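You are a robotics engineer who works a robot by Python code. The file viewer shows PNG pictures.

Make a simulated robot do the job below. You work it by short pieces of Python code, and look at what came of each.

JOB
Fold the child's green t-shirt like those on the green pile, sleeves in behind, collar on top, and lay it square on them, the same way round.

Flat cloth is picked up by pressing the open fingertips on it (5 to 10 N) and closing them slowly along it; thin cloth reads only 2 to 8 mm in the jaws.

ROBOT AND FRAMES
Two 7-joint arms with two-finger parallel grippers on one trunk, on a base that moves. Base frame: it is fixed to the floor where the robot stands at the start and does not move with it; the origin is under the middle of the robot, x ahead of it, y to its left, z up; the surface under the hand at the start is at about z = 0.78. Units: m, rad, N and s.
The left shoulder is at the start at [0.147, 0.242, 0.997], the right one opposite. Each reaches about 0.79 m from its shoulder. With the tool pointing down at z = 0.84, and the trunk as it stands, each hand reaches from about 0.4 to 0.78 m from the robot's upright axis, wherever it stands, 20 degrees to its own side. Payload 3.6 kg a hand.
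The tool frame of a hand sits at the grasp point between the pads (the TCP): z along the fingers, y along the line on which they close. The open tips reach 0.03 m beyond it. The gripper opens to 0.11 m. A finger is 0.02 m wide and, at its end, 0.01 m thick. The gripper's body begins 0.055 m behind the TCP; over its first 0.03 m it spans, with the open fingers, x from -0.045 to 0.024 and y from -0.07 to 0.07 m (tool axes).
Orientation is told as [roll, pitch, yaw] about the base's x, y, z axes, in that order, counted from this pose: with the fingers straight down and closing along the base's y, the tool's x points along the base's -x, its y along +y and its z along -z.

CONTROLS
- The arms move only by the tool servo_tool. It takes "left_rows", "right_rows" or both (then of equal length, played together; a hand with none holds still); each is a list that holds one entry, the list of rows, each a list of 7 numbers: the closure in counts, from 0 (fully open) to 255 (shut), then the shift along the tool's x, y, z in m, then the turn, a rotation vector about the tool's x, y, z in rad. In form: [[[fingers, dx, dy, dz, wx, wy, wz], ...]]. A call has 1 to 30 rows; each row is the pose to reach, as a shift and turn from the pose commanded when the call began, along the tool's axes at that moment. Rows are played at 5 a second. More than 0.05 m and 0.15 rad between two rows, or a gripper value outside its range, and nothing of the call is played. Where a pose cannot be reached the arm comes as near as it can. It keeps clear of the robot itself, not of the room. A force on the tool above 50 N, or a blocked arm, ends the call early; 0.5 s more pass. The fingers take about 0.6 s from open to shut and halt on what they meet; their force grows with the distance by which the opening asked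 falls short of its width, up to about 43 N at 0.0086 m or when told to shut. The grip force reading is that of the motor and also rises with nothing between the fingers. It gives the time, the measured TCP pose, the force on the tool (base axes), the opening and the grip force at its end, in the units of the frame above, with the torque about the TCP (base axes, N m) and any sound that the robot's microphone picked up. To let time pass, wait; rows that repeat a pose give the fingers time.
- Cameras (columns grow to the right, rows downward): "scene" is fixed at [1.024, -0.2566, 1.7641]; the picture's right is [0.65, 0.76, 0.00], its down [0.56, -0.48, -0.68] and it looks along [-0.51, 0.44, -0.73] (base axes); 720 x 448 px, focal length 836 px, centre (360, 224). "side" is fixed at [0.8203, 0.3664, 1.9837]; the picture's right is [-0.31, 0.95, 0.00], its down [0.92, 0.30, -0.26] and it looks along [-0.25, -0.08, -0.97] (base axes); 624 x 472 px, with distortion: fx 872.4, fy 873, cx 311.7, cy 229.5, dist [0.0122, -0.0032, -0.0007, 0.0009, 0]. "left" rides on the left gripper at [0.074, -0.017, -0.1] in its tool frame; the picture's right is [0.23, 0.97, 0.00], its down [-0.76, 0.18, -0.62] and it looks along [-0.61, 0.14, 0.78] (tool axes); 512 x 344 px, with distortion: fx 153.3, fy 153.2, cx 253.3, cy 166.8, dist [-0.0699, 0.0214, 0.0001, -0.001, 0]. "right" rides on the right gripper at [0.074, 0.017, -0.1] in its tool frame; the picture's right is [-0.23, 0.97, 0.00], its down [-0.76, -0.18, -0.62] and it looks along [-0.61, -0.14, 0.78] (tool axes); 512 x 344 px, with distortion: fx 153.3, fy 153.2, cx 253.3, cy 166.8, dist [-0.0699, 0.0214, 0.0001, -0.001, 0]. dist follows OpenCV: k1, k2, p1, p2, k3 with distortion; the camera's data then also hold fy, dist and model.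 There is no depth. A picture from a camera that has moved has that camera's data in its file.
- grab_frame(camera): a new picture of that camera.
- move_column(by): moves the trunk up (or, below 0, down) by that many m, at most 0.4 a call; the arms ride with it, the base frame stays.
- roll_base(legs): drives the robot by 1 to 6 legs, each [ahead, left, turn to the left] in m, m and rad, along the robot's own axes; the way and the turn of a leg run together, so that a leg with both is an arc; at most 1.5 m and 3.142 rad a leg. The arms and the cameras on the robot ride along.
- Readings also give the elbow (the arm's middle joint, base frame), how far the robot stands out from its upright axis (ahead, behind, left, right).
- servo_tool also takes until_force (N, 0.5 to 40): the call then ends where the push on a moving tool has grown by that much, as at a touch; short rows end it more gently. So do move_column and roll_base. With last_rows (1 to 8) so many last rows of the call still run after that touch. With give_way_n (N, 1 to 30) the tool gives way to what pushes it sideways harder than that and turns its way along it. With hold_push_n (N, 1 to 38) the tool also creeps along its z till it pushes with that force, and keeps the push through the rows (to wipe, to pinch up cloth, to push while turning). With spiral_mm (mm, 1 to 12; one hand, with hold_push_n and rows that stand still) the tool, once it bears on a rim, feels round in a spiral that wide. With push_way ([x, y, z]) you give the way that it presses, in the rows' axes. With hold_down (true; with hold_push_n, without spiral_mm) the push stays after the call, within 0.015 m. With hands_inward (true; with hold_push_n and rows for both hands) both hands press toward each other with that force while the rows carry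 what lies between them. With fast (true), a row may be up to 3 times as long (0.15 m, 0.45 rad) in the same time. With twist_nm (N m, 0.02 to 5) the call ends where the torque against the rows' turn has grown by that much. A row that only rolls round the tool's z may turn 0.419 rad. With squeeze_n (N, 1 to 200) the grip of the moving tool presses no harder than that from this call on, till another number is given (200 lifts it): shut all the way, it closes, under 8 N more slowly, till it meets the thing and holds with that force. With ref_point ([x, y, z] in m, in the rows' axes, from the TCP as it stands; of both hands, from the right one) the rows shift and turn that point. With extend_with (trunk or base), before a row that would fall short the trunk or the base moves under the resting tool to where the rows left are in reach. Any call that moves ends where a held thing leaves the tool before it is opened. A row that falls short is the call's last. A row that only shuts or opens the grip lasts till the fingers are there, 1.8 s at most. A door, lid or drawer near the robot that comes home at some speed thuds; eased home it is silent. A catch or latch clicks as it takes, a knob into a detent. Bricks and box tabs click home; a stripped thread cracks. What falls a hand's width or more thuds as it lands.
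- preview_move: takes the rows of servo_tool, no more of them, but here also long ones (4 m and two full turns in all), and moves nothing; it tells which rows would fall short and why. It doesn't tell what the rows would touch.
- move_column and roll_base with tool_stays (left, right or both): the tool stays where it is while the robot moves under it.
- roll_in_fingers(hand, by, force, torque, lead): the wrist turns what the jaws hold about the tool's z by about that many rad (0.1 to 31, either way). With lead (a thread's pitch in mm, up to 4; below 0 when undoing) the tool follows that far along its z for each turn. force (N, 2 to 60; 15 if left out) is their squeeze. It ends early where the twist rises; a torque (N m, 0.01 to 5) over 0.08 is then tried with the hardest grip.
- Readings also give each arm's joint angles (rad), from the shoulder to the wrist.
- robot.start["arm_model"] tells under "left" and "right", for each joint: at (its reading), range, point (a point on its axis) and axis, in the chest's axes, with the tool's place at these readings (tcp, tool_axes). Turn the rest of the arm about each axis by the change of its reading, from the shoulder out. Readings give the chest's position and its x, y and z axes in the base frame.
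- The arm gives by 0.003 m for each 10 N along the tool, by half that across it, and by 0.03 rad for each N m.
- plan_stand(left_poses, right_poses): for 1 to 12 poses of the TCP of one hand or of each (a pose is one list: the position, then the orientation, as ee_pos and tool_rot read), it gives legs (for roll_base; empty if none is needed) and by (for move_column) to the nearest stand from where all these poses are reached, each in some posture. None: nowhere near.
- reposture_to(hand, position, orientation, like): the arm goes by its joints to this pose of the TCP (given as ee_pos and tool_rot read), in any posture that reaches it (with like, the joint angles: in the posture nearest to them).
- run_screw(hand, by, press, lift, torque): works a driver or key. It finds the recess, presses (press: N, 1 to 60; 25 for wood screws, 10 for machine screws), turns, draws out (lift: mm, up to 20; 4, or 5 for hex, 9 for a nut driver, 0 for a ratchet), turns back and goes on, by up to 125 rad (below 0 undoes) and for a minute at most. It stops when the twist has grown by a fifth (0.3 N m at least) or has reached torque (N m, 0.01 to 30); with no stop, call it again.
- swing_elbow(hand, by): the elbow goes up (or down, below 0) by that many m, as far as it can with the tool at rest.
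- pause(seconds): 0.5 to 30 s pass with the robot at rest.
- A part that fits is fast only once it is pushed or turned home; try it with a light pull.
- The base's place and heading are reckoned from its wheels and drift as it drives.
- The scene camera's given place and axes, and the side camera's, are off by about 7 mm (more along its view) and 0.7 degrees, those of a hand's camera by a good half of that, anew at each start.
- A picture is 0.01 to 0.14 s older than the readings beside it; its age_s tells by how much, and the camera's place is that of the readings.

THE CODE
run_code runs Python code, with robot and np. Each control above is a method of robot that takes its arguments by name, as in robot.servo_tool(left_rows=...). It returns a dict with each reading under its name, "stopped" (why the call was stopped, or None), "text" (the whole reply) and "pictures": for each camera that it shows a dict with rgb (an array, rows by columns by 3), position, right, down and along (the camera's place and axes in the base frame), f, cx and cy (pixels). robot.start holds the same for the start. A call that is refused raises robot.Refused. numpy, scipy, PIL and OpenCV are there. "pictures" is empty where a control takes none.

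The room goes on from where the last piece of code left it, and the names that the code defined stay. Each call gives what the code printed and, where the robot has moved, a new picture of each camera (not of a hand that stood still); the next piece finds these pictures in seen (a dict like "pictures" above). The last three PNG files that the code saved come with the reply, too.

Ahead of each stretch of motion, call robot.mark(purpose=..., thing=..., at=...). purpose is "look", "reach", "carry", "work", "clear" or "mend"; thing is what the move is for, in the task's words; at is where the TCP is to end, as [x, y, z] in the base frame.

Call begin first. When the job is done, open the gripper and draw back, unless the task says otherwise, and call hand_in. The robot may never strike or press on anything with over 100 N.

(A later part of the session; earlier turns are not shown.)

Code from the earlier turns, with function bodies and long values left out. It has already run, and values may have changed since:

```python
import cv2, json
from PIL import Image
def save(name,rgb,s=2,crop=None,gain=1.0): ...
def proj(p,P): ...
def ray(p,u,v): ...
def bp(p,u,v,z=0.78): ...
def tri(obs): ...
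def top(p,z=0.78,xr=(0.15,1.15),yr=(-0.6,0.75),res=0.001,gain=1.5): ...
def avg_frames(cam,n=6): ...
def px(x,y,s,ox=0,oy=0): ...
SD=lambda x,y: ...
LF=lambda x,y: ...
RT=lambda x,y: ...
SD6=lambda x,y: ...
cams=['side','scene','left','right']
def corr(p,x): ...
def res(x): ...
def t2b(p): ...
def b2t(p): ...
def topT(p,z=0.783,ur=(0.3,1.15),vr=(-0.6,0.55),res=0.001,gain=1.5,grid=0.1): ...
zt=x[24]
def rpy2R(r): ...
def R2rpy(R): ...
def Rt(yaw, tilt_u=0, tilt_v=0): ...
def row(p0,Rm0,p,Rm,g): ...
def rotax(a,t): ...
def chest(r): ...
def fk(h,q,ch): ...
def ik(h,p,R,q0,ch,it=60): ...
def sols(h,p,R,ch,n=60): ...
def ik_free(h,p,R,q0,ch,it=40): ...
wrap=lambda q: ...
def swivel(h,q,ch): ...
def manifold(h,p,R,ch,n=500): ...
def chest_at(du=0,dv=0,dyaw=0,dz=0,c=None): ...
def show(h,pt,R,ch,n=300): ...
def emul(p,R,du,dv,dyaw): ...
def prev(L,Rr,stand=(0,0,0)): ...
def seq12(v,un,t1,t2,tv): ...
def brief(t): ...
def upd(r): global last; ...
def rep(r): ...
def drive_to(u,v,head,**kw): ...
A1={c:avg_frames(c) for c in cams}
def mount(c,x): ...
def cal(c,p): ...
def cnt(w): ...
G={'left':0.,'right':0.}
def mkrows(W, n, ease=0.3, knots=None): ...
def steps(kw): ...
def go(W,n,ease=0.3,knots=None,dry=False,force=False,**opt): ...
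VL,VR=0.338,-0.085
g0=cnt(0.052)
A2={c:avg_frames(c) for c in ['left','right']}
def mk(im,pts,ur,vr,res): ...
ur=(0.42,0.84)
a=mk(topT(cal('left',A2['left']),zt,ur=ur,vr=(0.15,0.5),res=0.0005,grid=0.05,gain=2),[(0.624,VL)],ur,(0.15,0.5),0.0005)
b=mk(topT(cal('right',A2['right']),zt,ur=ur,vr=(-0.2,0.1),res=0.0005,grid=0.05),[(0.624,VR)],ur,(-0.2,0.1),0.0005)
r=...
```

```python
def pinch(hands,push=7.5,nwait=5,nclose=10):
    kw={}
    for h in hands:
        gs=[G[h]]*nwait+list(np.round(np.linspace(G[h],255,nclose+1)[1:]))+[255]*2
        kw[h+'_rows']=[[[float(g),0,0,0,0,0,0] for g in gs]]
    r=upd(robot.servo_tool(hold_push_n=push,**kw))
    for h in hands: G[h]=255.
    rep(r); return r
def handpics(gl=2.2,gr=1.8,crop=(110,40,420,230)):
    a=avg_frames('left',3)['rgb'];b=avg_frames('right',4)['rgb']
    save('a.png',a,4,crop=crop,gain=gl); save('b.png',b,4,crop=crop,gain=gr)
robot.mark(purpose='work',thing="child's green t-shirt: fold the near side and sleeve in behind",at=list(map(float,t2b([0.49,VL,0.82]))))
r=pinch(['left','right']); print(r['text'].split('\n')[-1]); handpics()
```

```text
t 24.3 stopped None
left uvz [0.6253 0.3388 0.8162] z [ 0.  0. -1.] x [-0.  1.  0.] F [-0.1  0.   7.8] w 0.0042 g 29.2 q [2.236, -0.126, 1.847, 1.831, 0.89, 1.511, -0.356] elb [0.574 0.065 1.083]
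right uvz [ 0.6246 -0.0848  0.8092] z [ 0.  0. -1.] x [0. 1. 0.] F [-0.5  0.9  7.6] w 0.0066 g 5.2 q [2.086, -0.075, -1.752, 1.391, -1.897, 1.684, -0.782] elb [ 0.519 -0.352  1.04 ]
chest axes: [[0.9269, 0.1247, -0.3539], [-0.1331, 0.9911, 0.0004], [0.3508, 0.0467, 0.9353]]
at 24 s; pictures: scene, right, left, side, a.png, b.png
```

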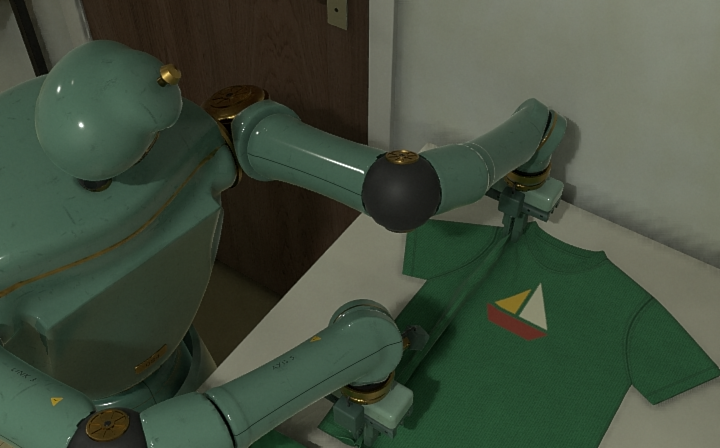

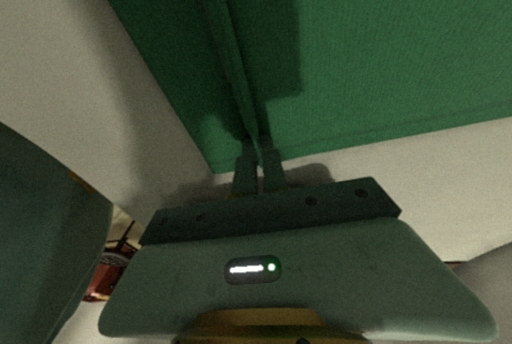

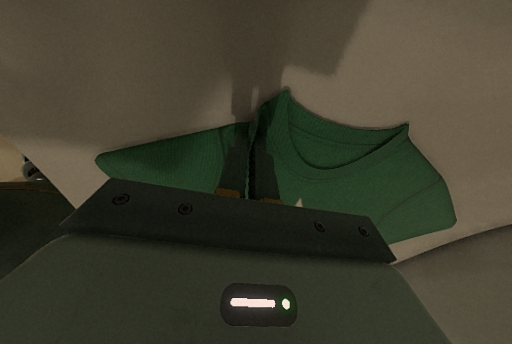

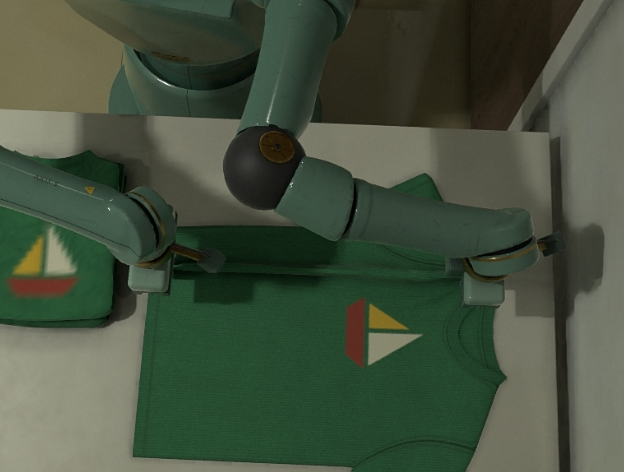

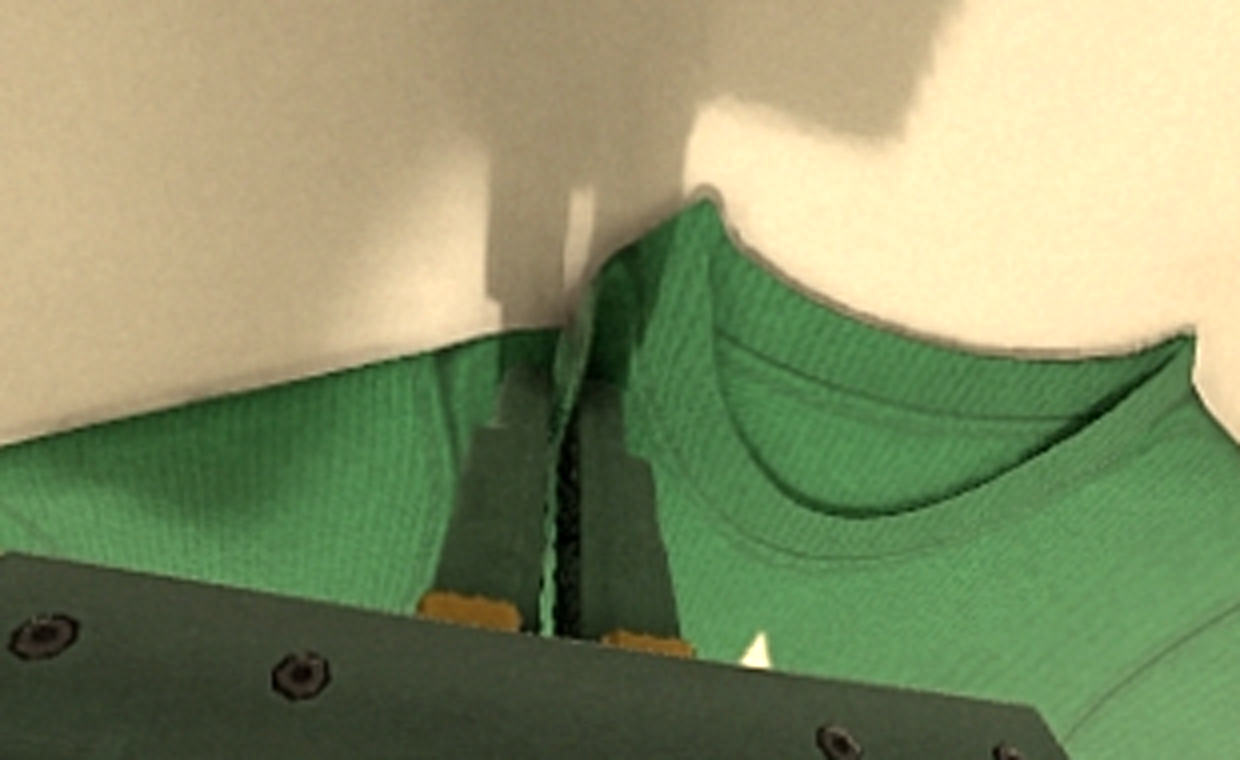

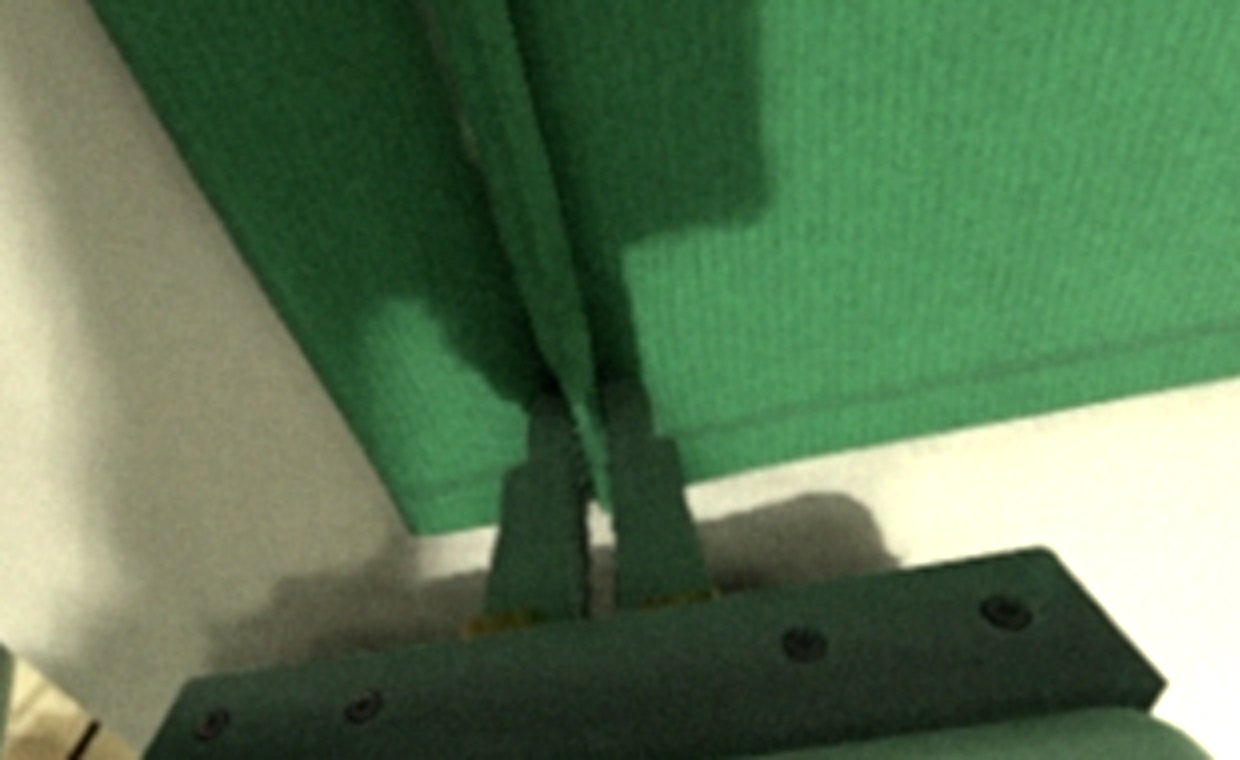

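```python
Z0={'left':0.8168,'right':0.8105}
VV={'left':0.339,'right':-0.085}
def both(pts):
    # pts: (u,height of tips over the table,tilt,spread,counts)
    return {h:[([u,VV[h]+(s if h=='left' else -s),Z0[h]+z],Rt(-90,t),g) for u,z,t,s,g in pts] for h in['left','right']}
r=go(both([(0.632,0.04,0,0.001,255),(0.695,0.18,0,0.002,255)]),14,ease=0.3)
handpics(crop=(60,20,460,260))
```

```text
[('left_rows', 0.019, 0.001), ('right_rows', 0.019, 0.003)] every row is in reach
t 28.3 stopped None
left uvz [0.6946 0.3411 0.9947] z [-0.  0. -1.] x [-0.  1.  0.] F [-0.1 -0.9 -0.3] w 0.0042 g 29.2 q [2.494, -0.047, 1.717, 1.328, 0.361, 1.953, -0.169] elb [0.543 0.095 1.161]
right uvz [ 0.6953 -0.0866  0.9882] z [ 0.   -0.01 -1.  ] x [-0.    1.   -0.01] F [-0.2  1.1  0. ] w 0.0031 g 42.7 q [2.41, -0.318, -1.806, 0.651, -1.73, 2.121, -1.492] elb [ 0.482 -0.274  1.124]
at 29 s; pictures: scene, right, left, side, a.png, b.png
```

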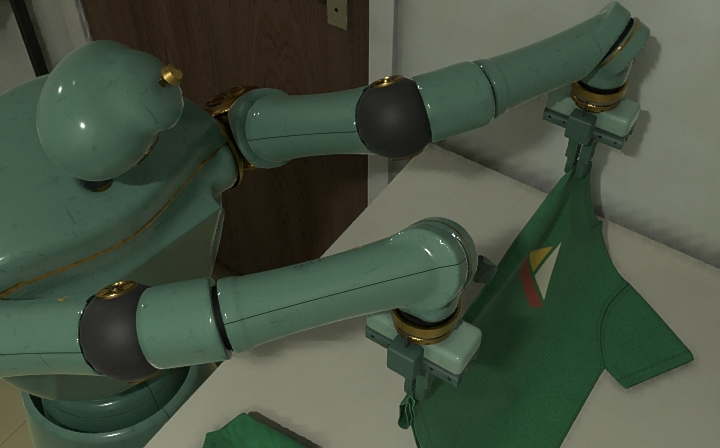

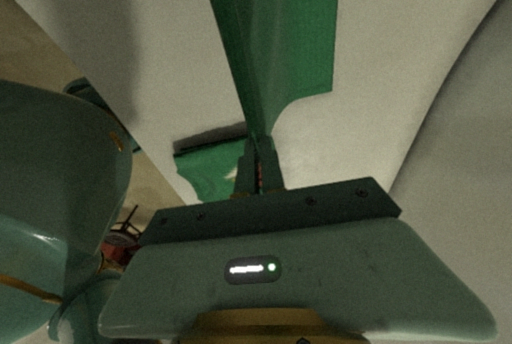

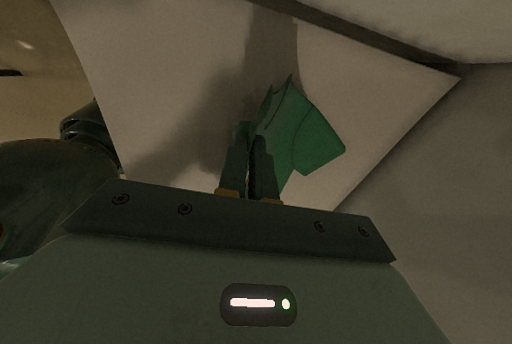

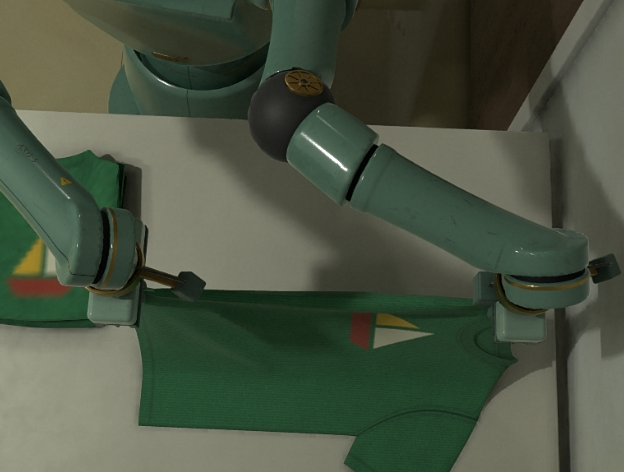

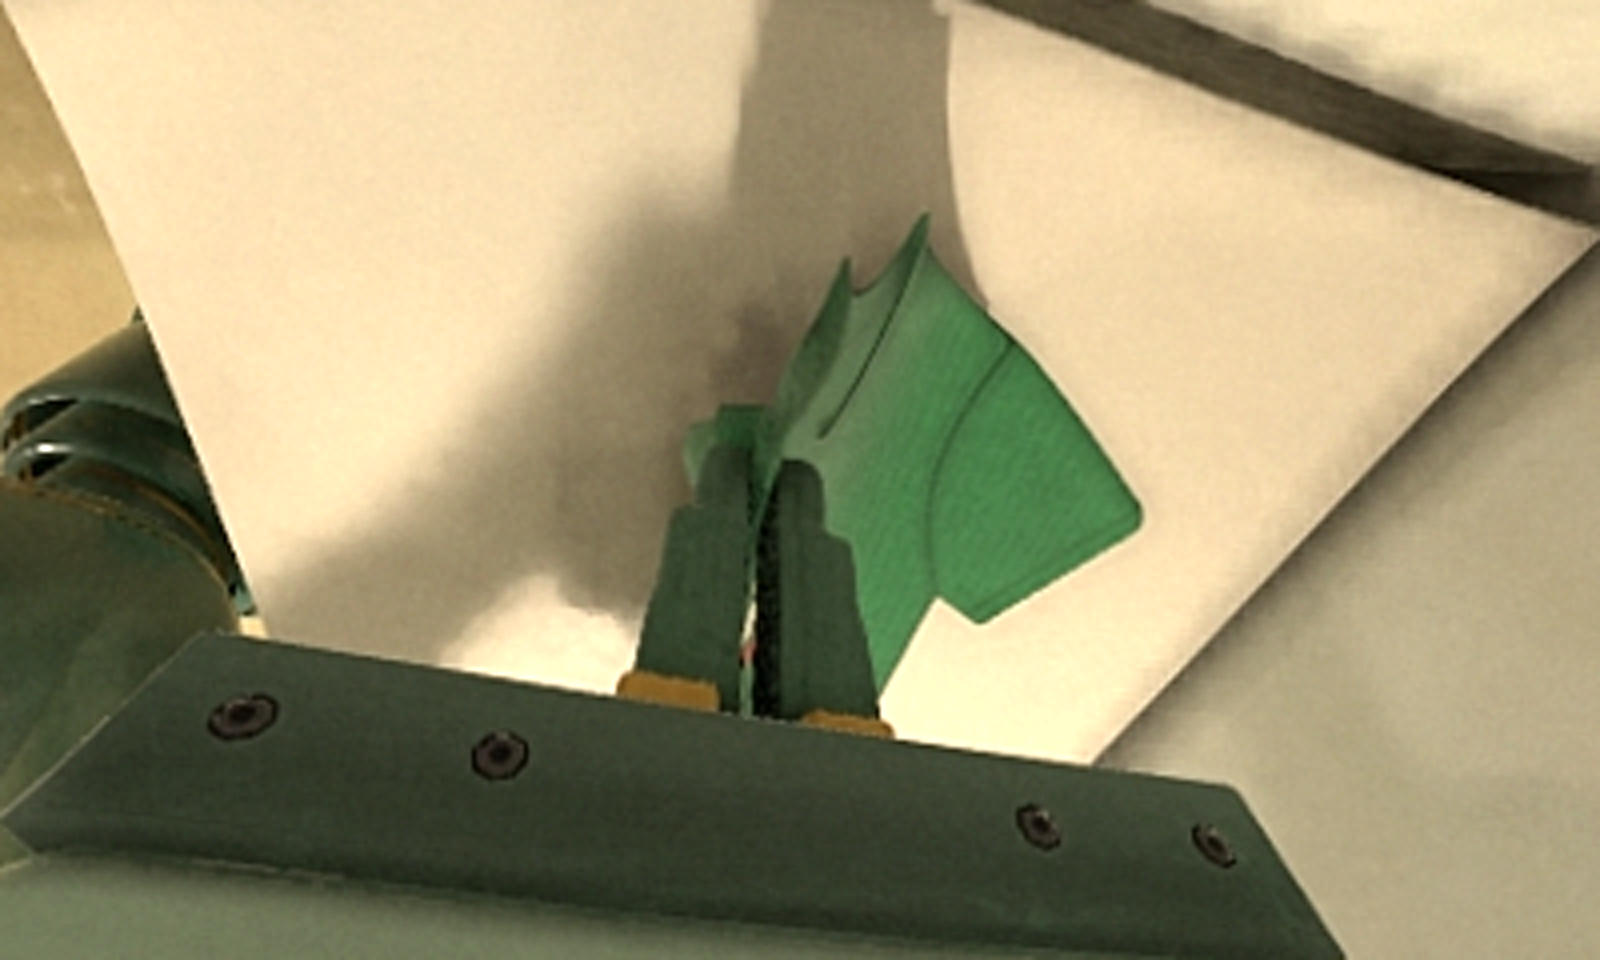

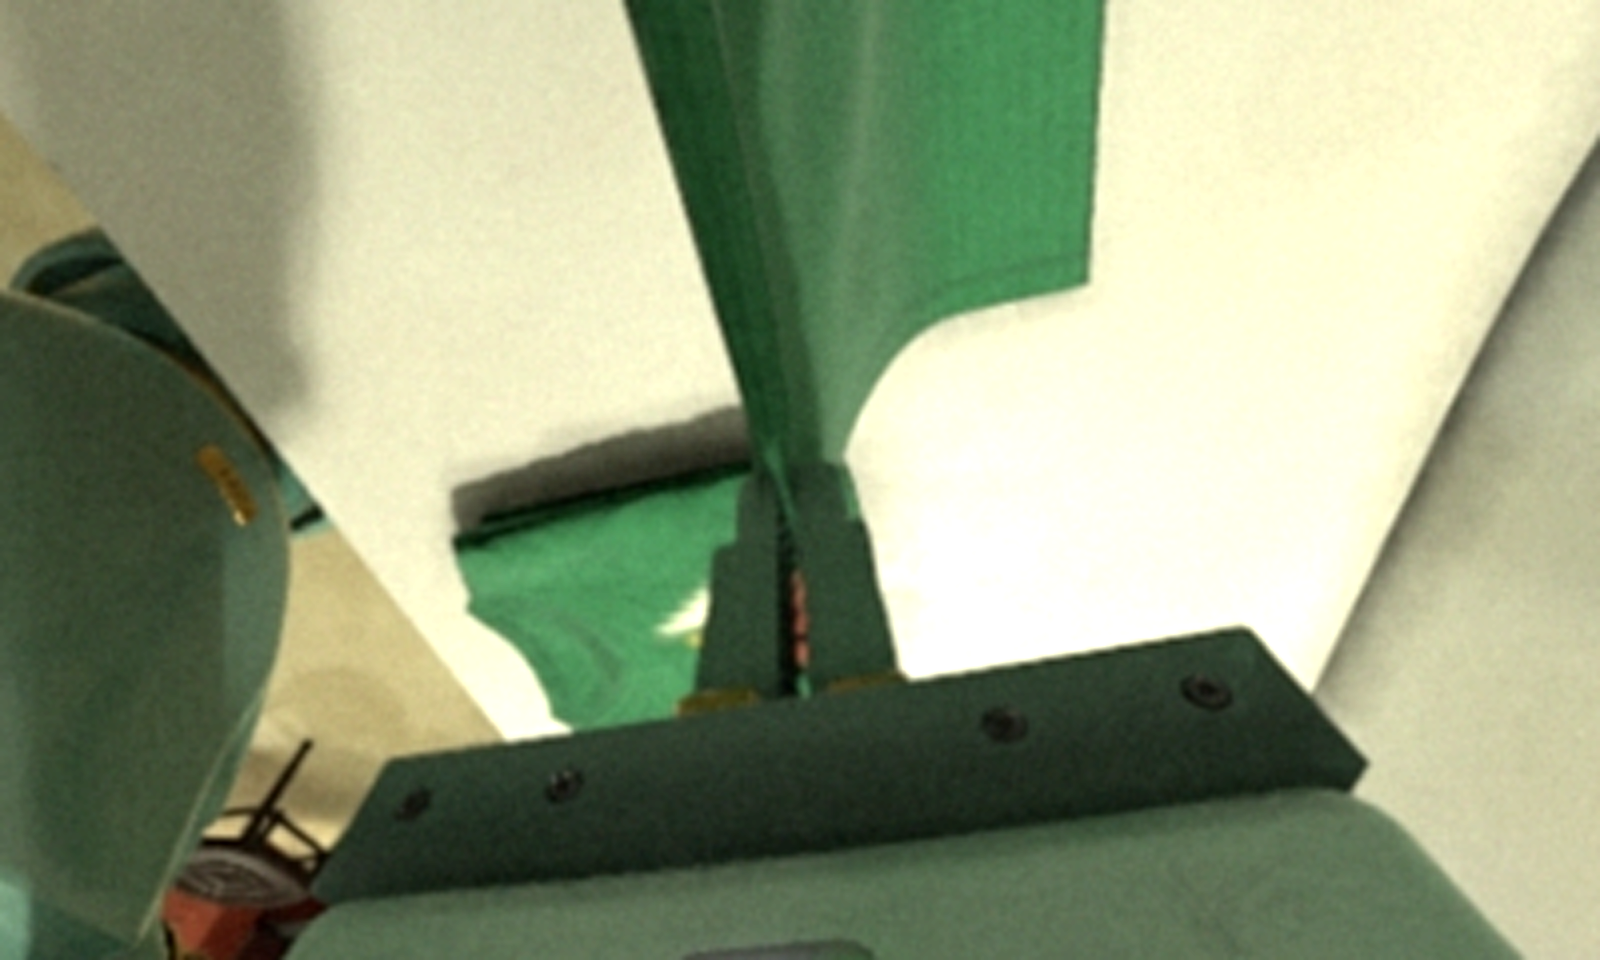

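```python
A3={c:avg_frames(c,4) for c in cams}
save('a.png',A3['scene']['rgb'],8,crop=(370,340,490,448),gain=2.5)
save('b.png',A3['left']['rgb'],12,crop=(205,60,315,170),gain=2.6)
save('c.png',A3['side']['rgb'],3,crop=(100,240,560,472),gain=2.0)
pl=cal('left',A3['left'])
for z in(0.786,0.80,0.82): print(z,b2t(bp(pl,231.5,131,z)).round(3),b2t(bp(pl,239.5,121,z)).round(3))
print('far sleeve tip',b2t(bp(pl,60+1143/4,20+520/4,0.786)).round(3))
```

```text
0.786 [0.671 0.26  0.786] [0.684 0.286 0.786]
0.8 [0.672 0.267 0.8  ] [0.684 0.291 0.8  ]
0.82 [0.673 0.277 0.82 ] [0.684 0.3   0.82 ]
far sleeve tip [0.941 0.278 0.786]
at 29 s; pictures: a.png, b.png, c.png
```

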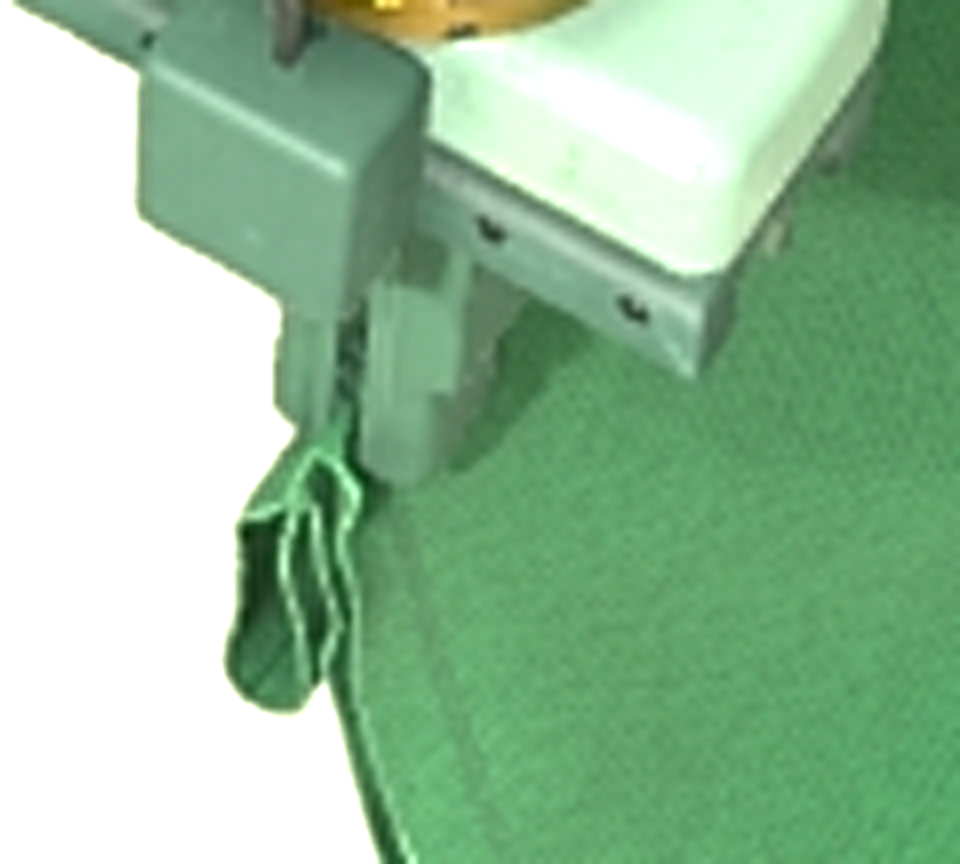

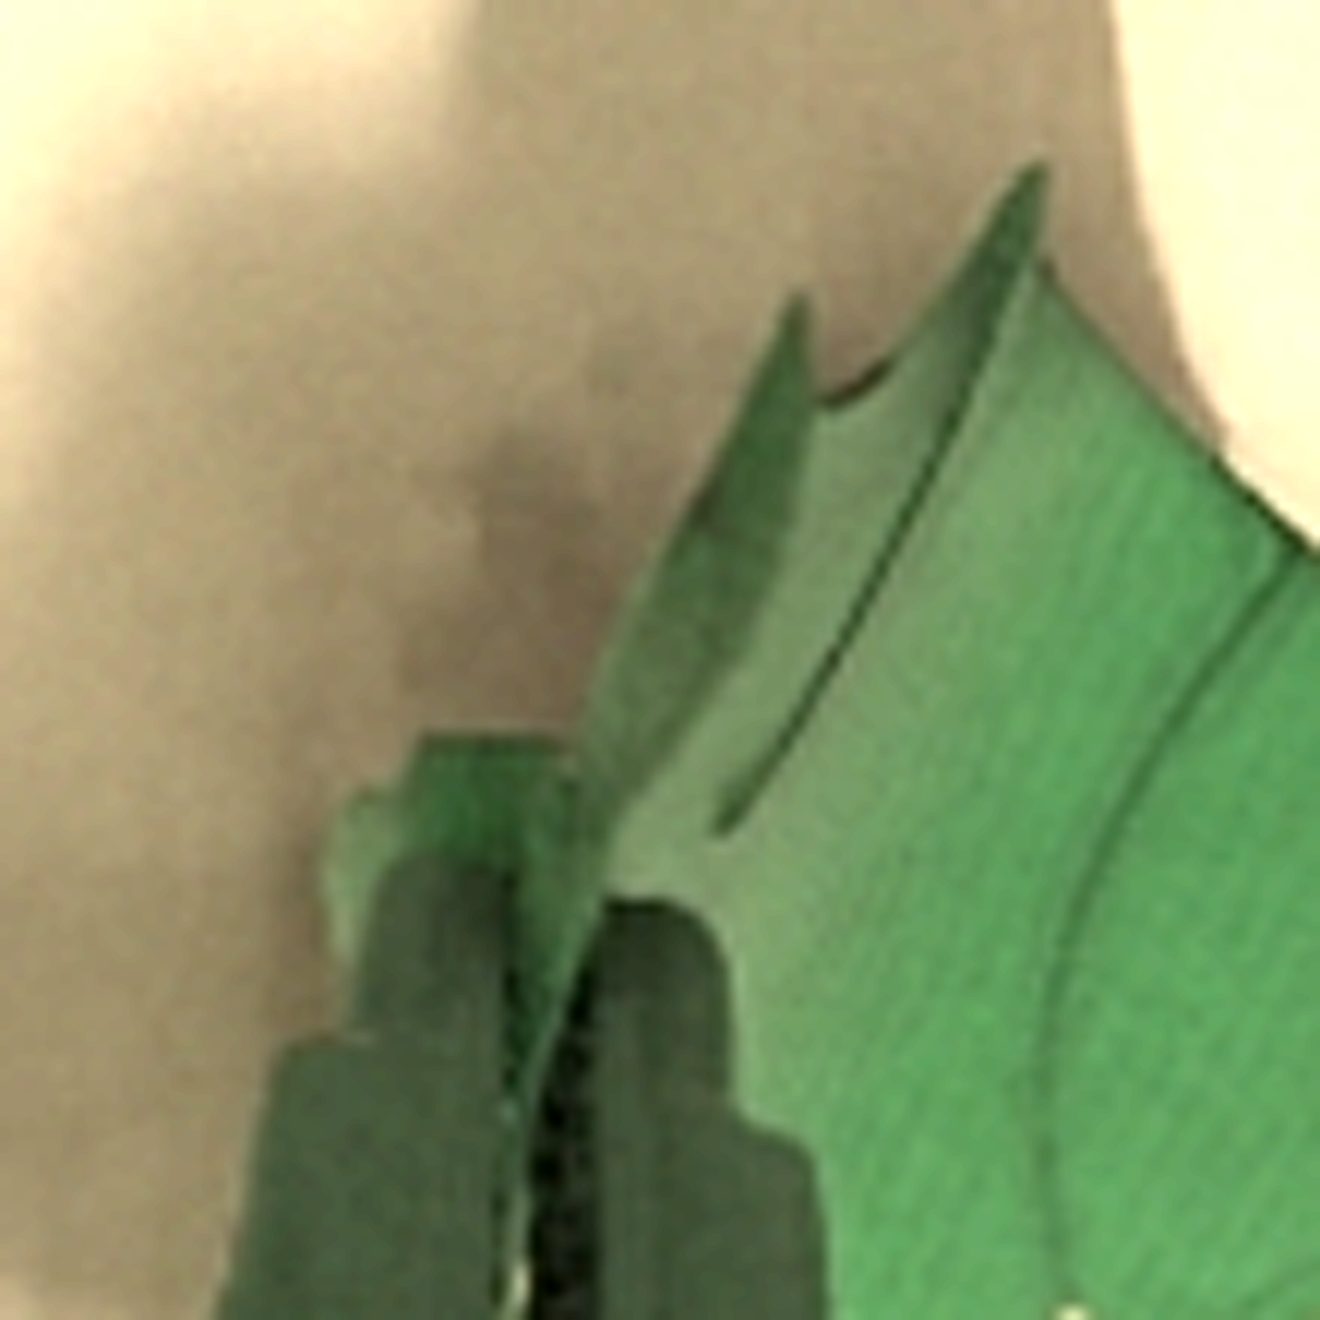

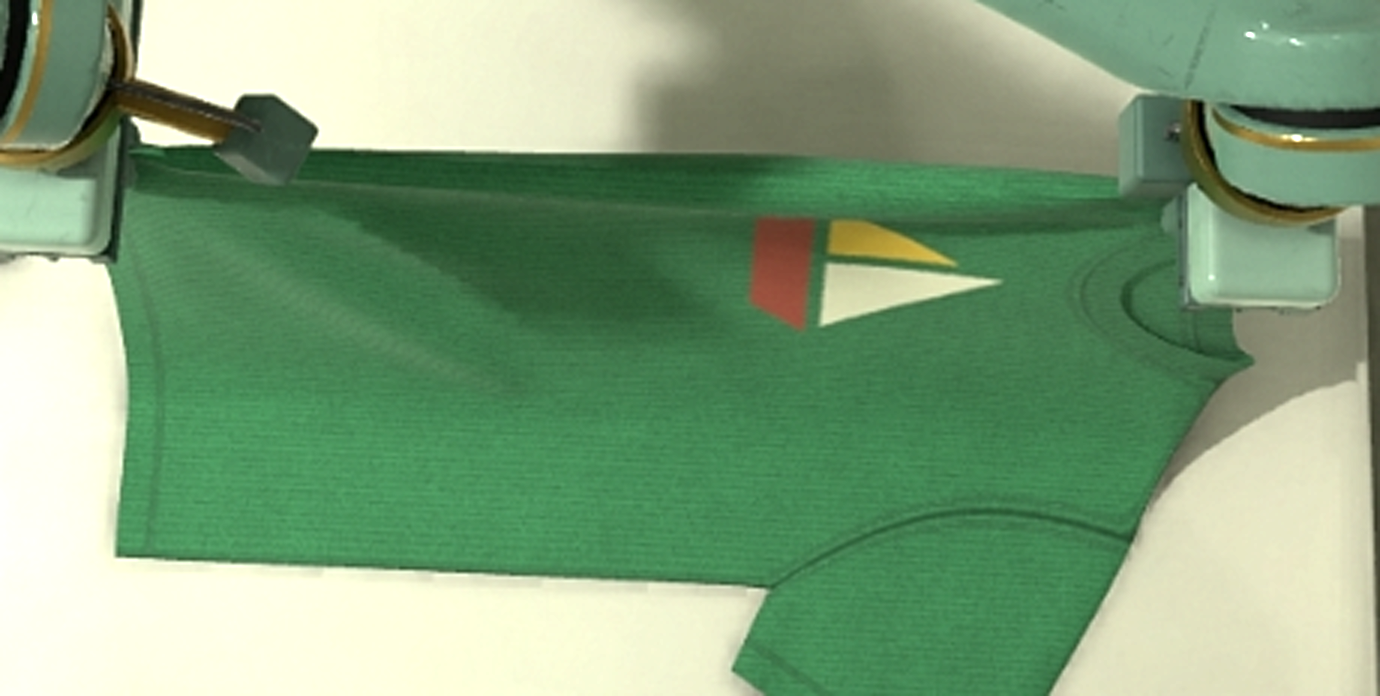

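```python
def tips(pts):
    # pts: (u of the fingertips, their height over the table, tilt, spread, counts)
    return both([(u-0.03*np.sin(np.radians(t)),z-0.03*(1-np.cos(np.radians(t))),t,s,g) for u,z,t,s,g in pts])
def lay1(ue,t): return [(0.675,0.158,0.1*t,0.002,255),(0.585,0.085,0.55*t,0.002,255),(ue+0.018,0.022,t,0.002,255),(ue,0.012,t,0.002,255)]
for ue,t in[(0.495,20),(0.495,25),(0.50,30),(0.51,30)]:
    print(ue,t); go(tips(lay1(ue,t)+[(ue-0.02,0.06,t,0.002,255)]),24,ease=0.2,dry=True)
```

```text
0.495 20
[('left_rows', 0.017, 0.025), ('right_rows', 0.017, 0.025)] every row is in reach
0.495 25
[('left_rows', 0.017, 0.031), ('right_rows', 0.017, 0.031)] every row is in reach
0.5 30
[('left_rows', 0.017, 0.038), ('right_rows', 0.017, 0.038)] right hand would fall short: row 19, 20, 21, 22, 23, 24 (row 19: the arm would meet the robot's body; short by 0.003 m and 0.0 rad; another posture of the arm reaches the last pose; with extend_with the robot looks for a place from which the rows are in reach)
0.51 30
[('left_rows', 0.016, 0.04), ('right_rows', 0.016, 0.04)] right hand would fall short: row 21 (row 21: the arm would meet the robot's body; short by 0.007 m and 0.0 rad; another posture of the arm reaches the last pose; with extend_with the robot looks for a place from which the rows are in reach)
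at 29 s; pictures: scene, side
```

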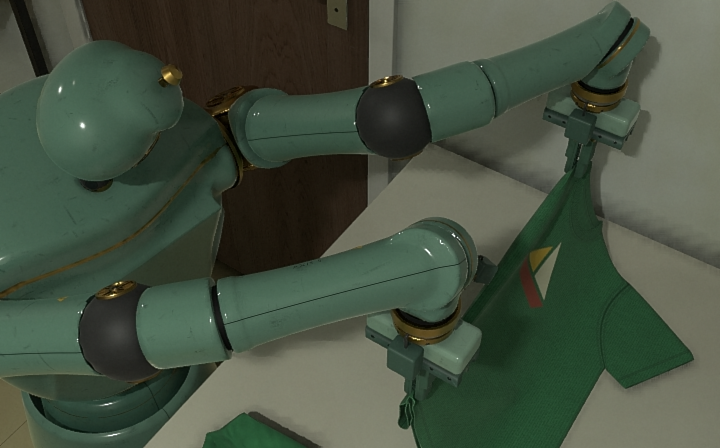

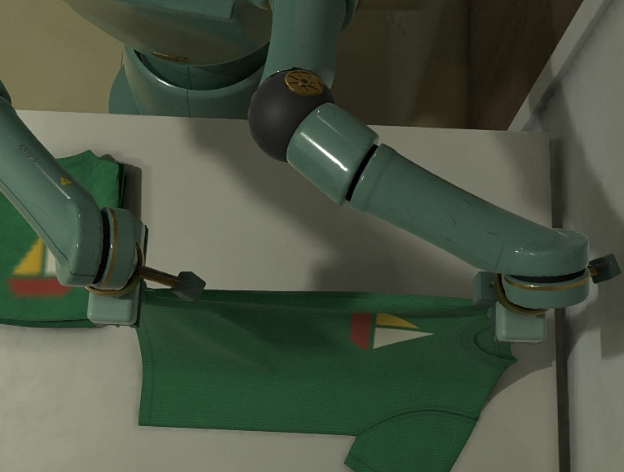

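```python
def hline(p,u,v):
    d=b2t(ray(p,u,v));o=b2t(p['position']);return o[:2],d[:2]
def isect(a,b):
    t=np.linalg.solve(np.array([a[1],-b[1]]).T,b[0]-a[0]);return a[0]+t[0]*a[1]
psc,psd=cal('scene',A1['scene']),cal('side',A1['side'])
print('frame front/far edge',isect(hline(psc,392,60),hline(psd,*px(1040,70,5,380,10))).round(3),'door side',isect(hline(psc,369,60),hline(psd,*px(940,75,5,380,10))).round(3),'wall',isect(hline(psc,397,60),hline(psd,*px(1085,75,5,380,10))).round(3))
r=go(tips(lay1(0.497,24)),22,ease=0.25)
handpics(crop=(60,20,460,260))
```

```text
frame front/far edge [0.312 0.467] door side [0.265 0.469] wall [0.316 0.477]
[('left_rows', 0.015, 0.029), ('right_rows', 0.015, 0.029)] every row is in reach
t 33.7 stopped None
left uvz [0.485  0.3416 0.8255] z [ 0.41 -0.   -0.91] x [ 0.  1. -0.] F [ 0.3 -0.4 -0.1] w 0.0042 g 29.4 q [2.608, 0.133, 1.826, 2.456, 1.293, 1.374, -1.281] elb [0.528 0.153 1.183]
right uvz [ 0.4847 -0.0861  0.8201] z [ 0.4   0.   -0.92] x [-0.  1.  0.] F [-0.1  0.7  0.2] w 0.003 g 43.1 q [2.26, -0.105, -1.759, 2.147, -2.299, 1.707, 0.054] elb [ 0.506 -0.341  1.091]
at 34 s; pictures: scene, right, left, side, a.png, b.png
```

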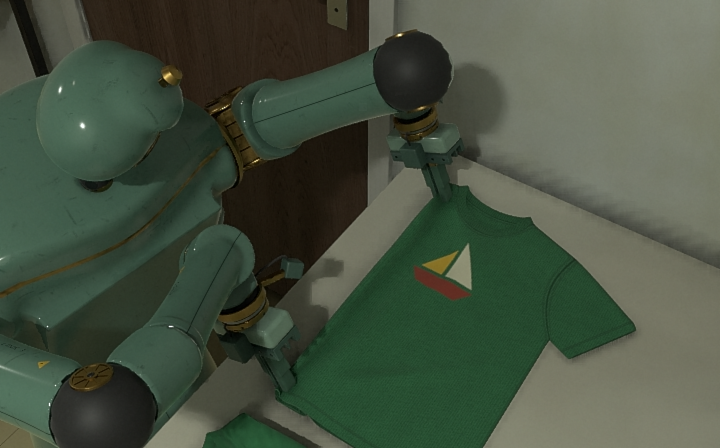

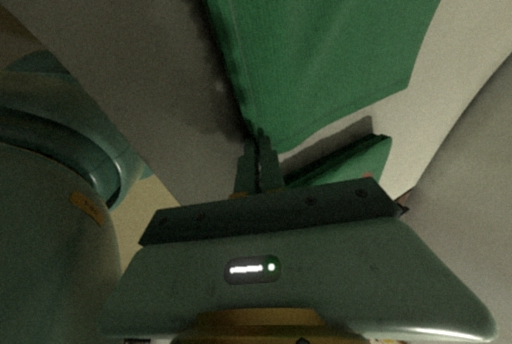

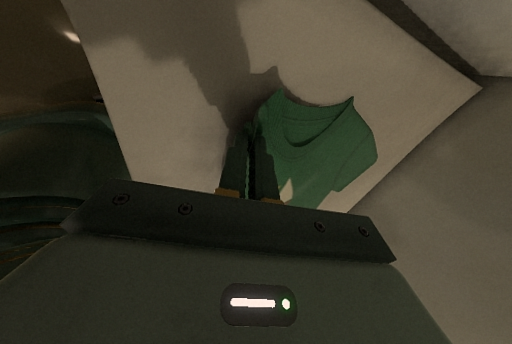

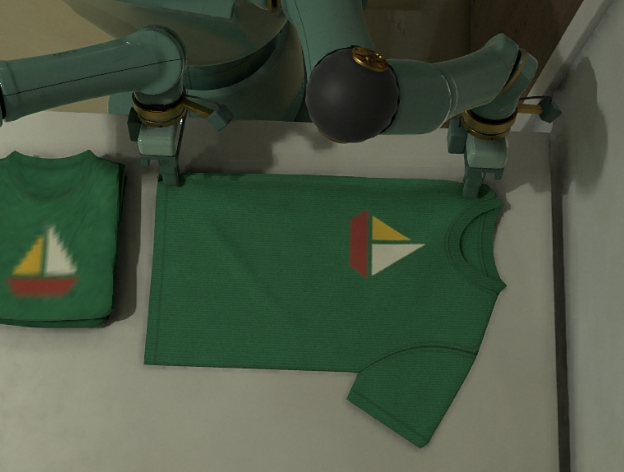

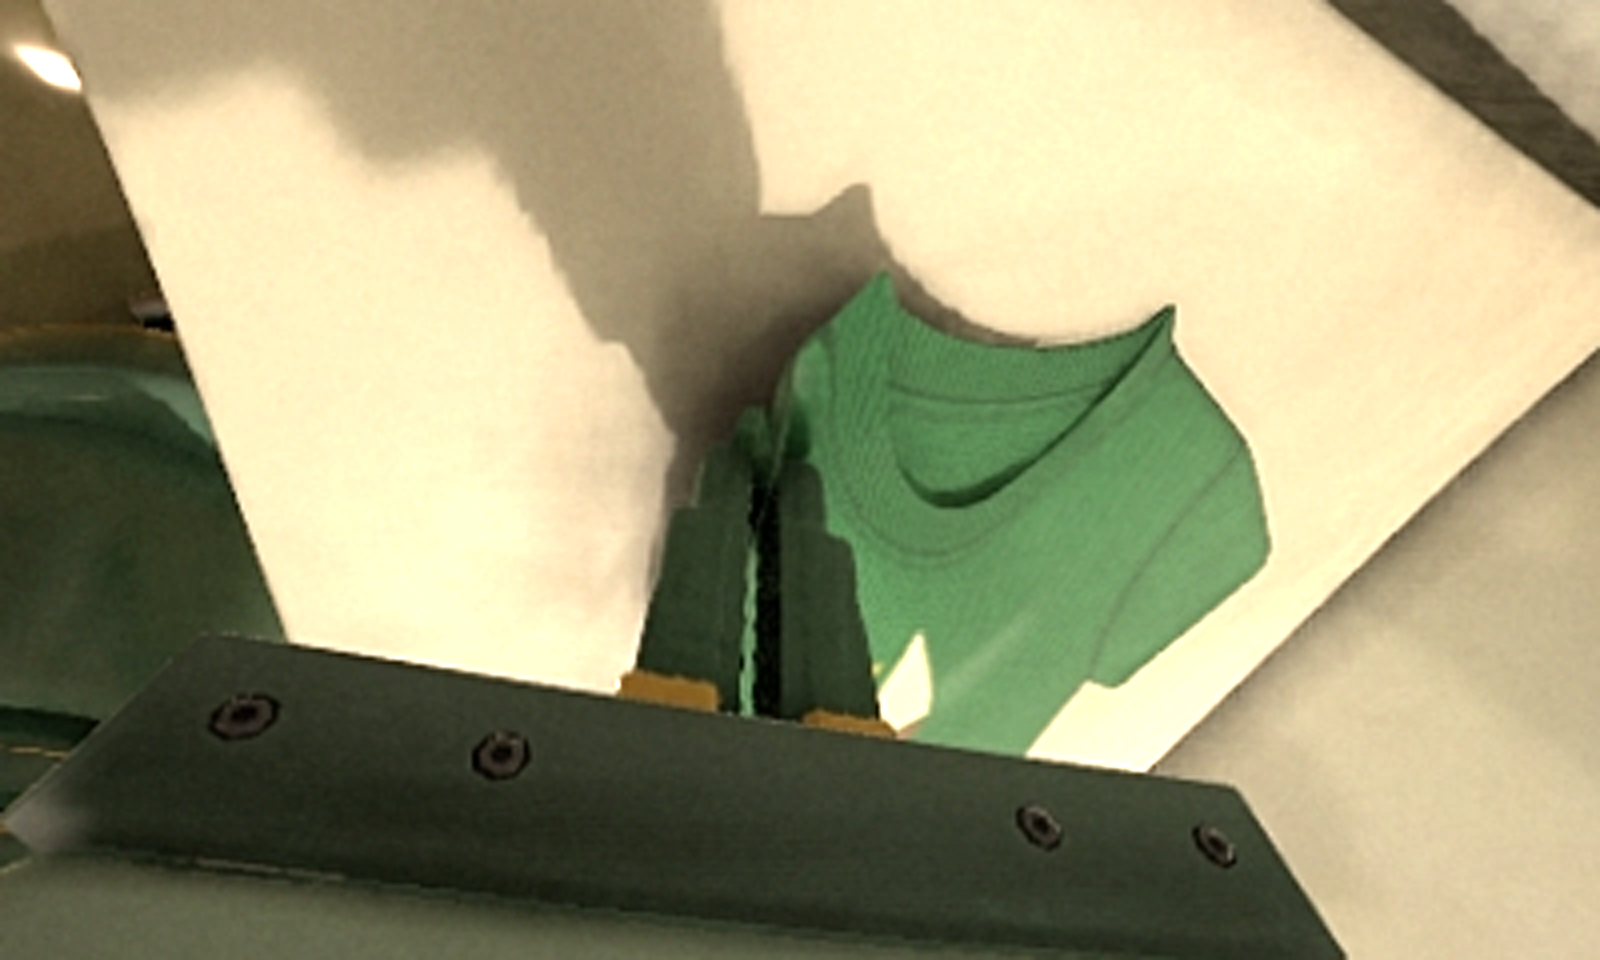

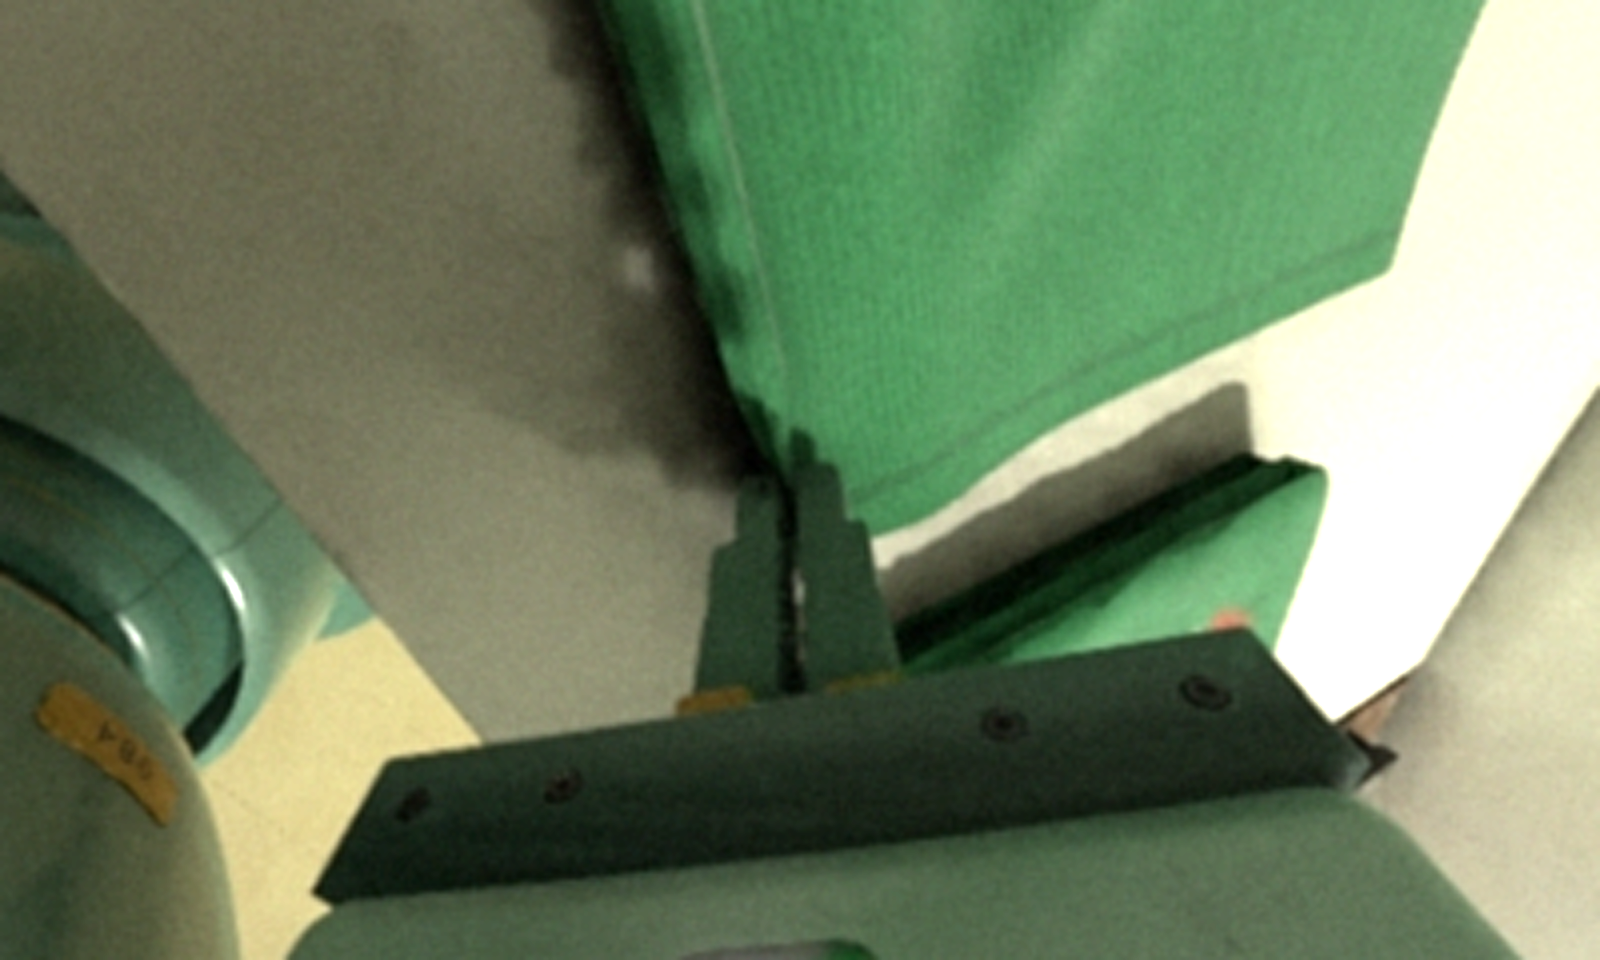

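```python
def fixmap(z=None,ur=(0.4,0.92),vr=(-0.2,0.48),res=0.0005,name='a.png',cam='side',gain=1.8):
    p=cal(cam,avg_frames(cam,4)); im=topT(p,z or zt,ur=ur,vr=vr,res=res,grid=0.05,gain=gain)
    Image.fromarray(im).save(name); return p
p=fixmap()
save('b.png',avg_frames('scene',4)['rgb'],4,crop=(250,160,650,448),gain=2.0)
```

```text
at 34 s; pictures: a.png, b.png
```

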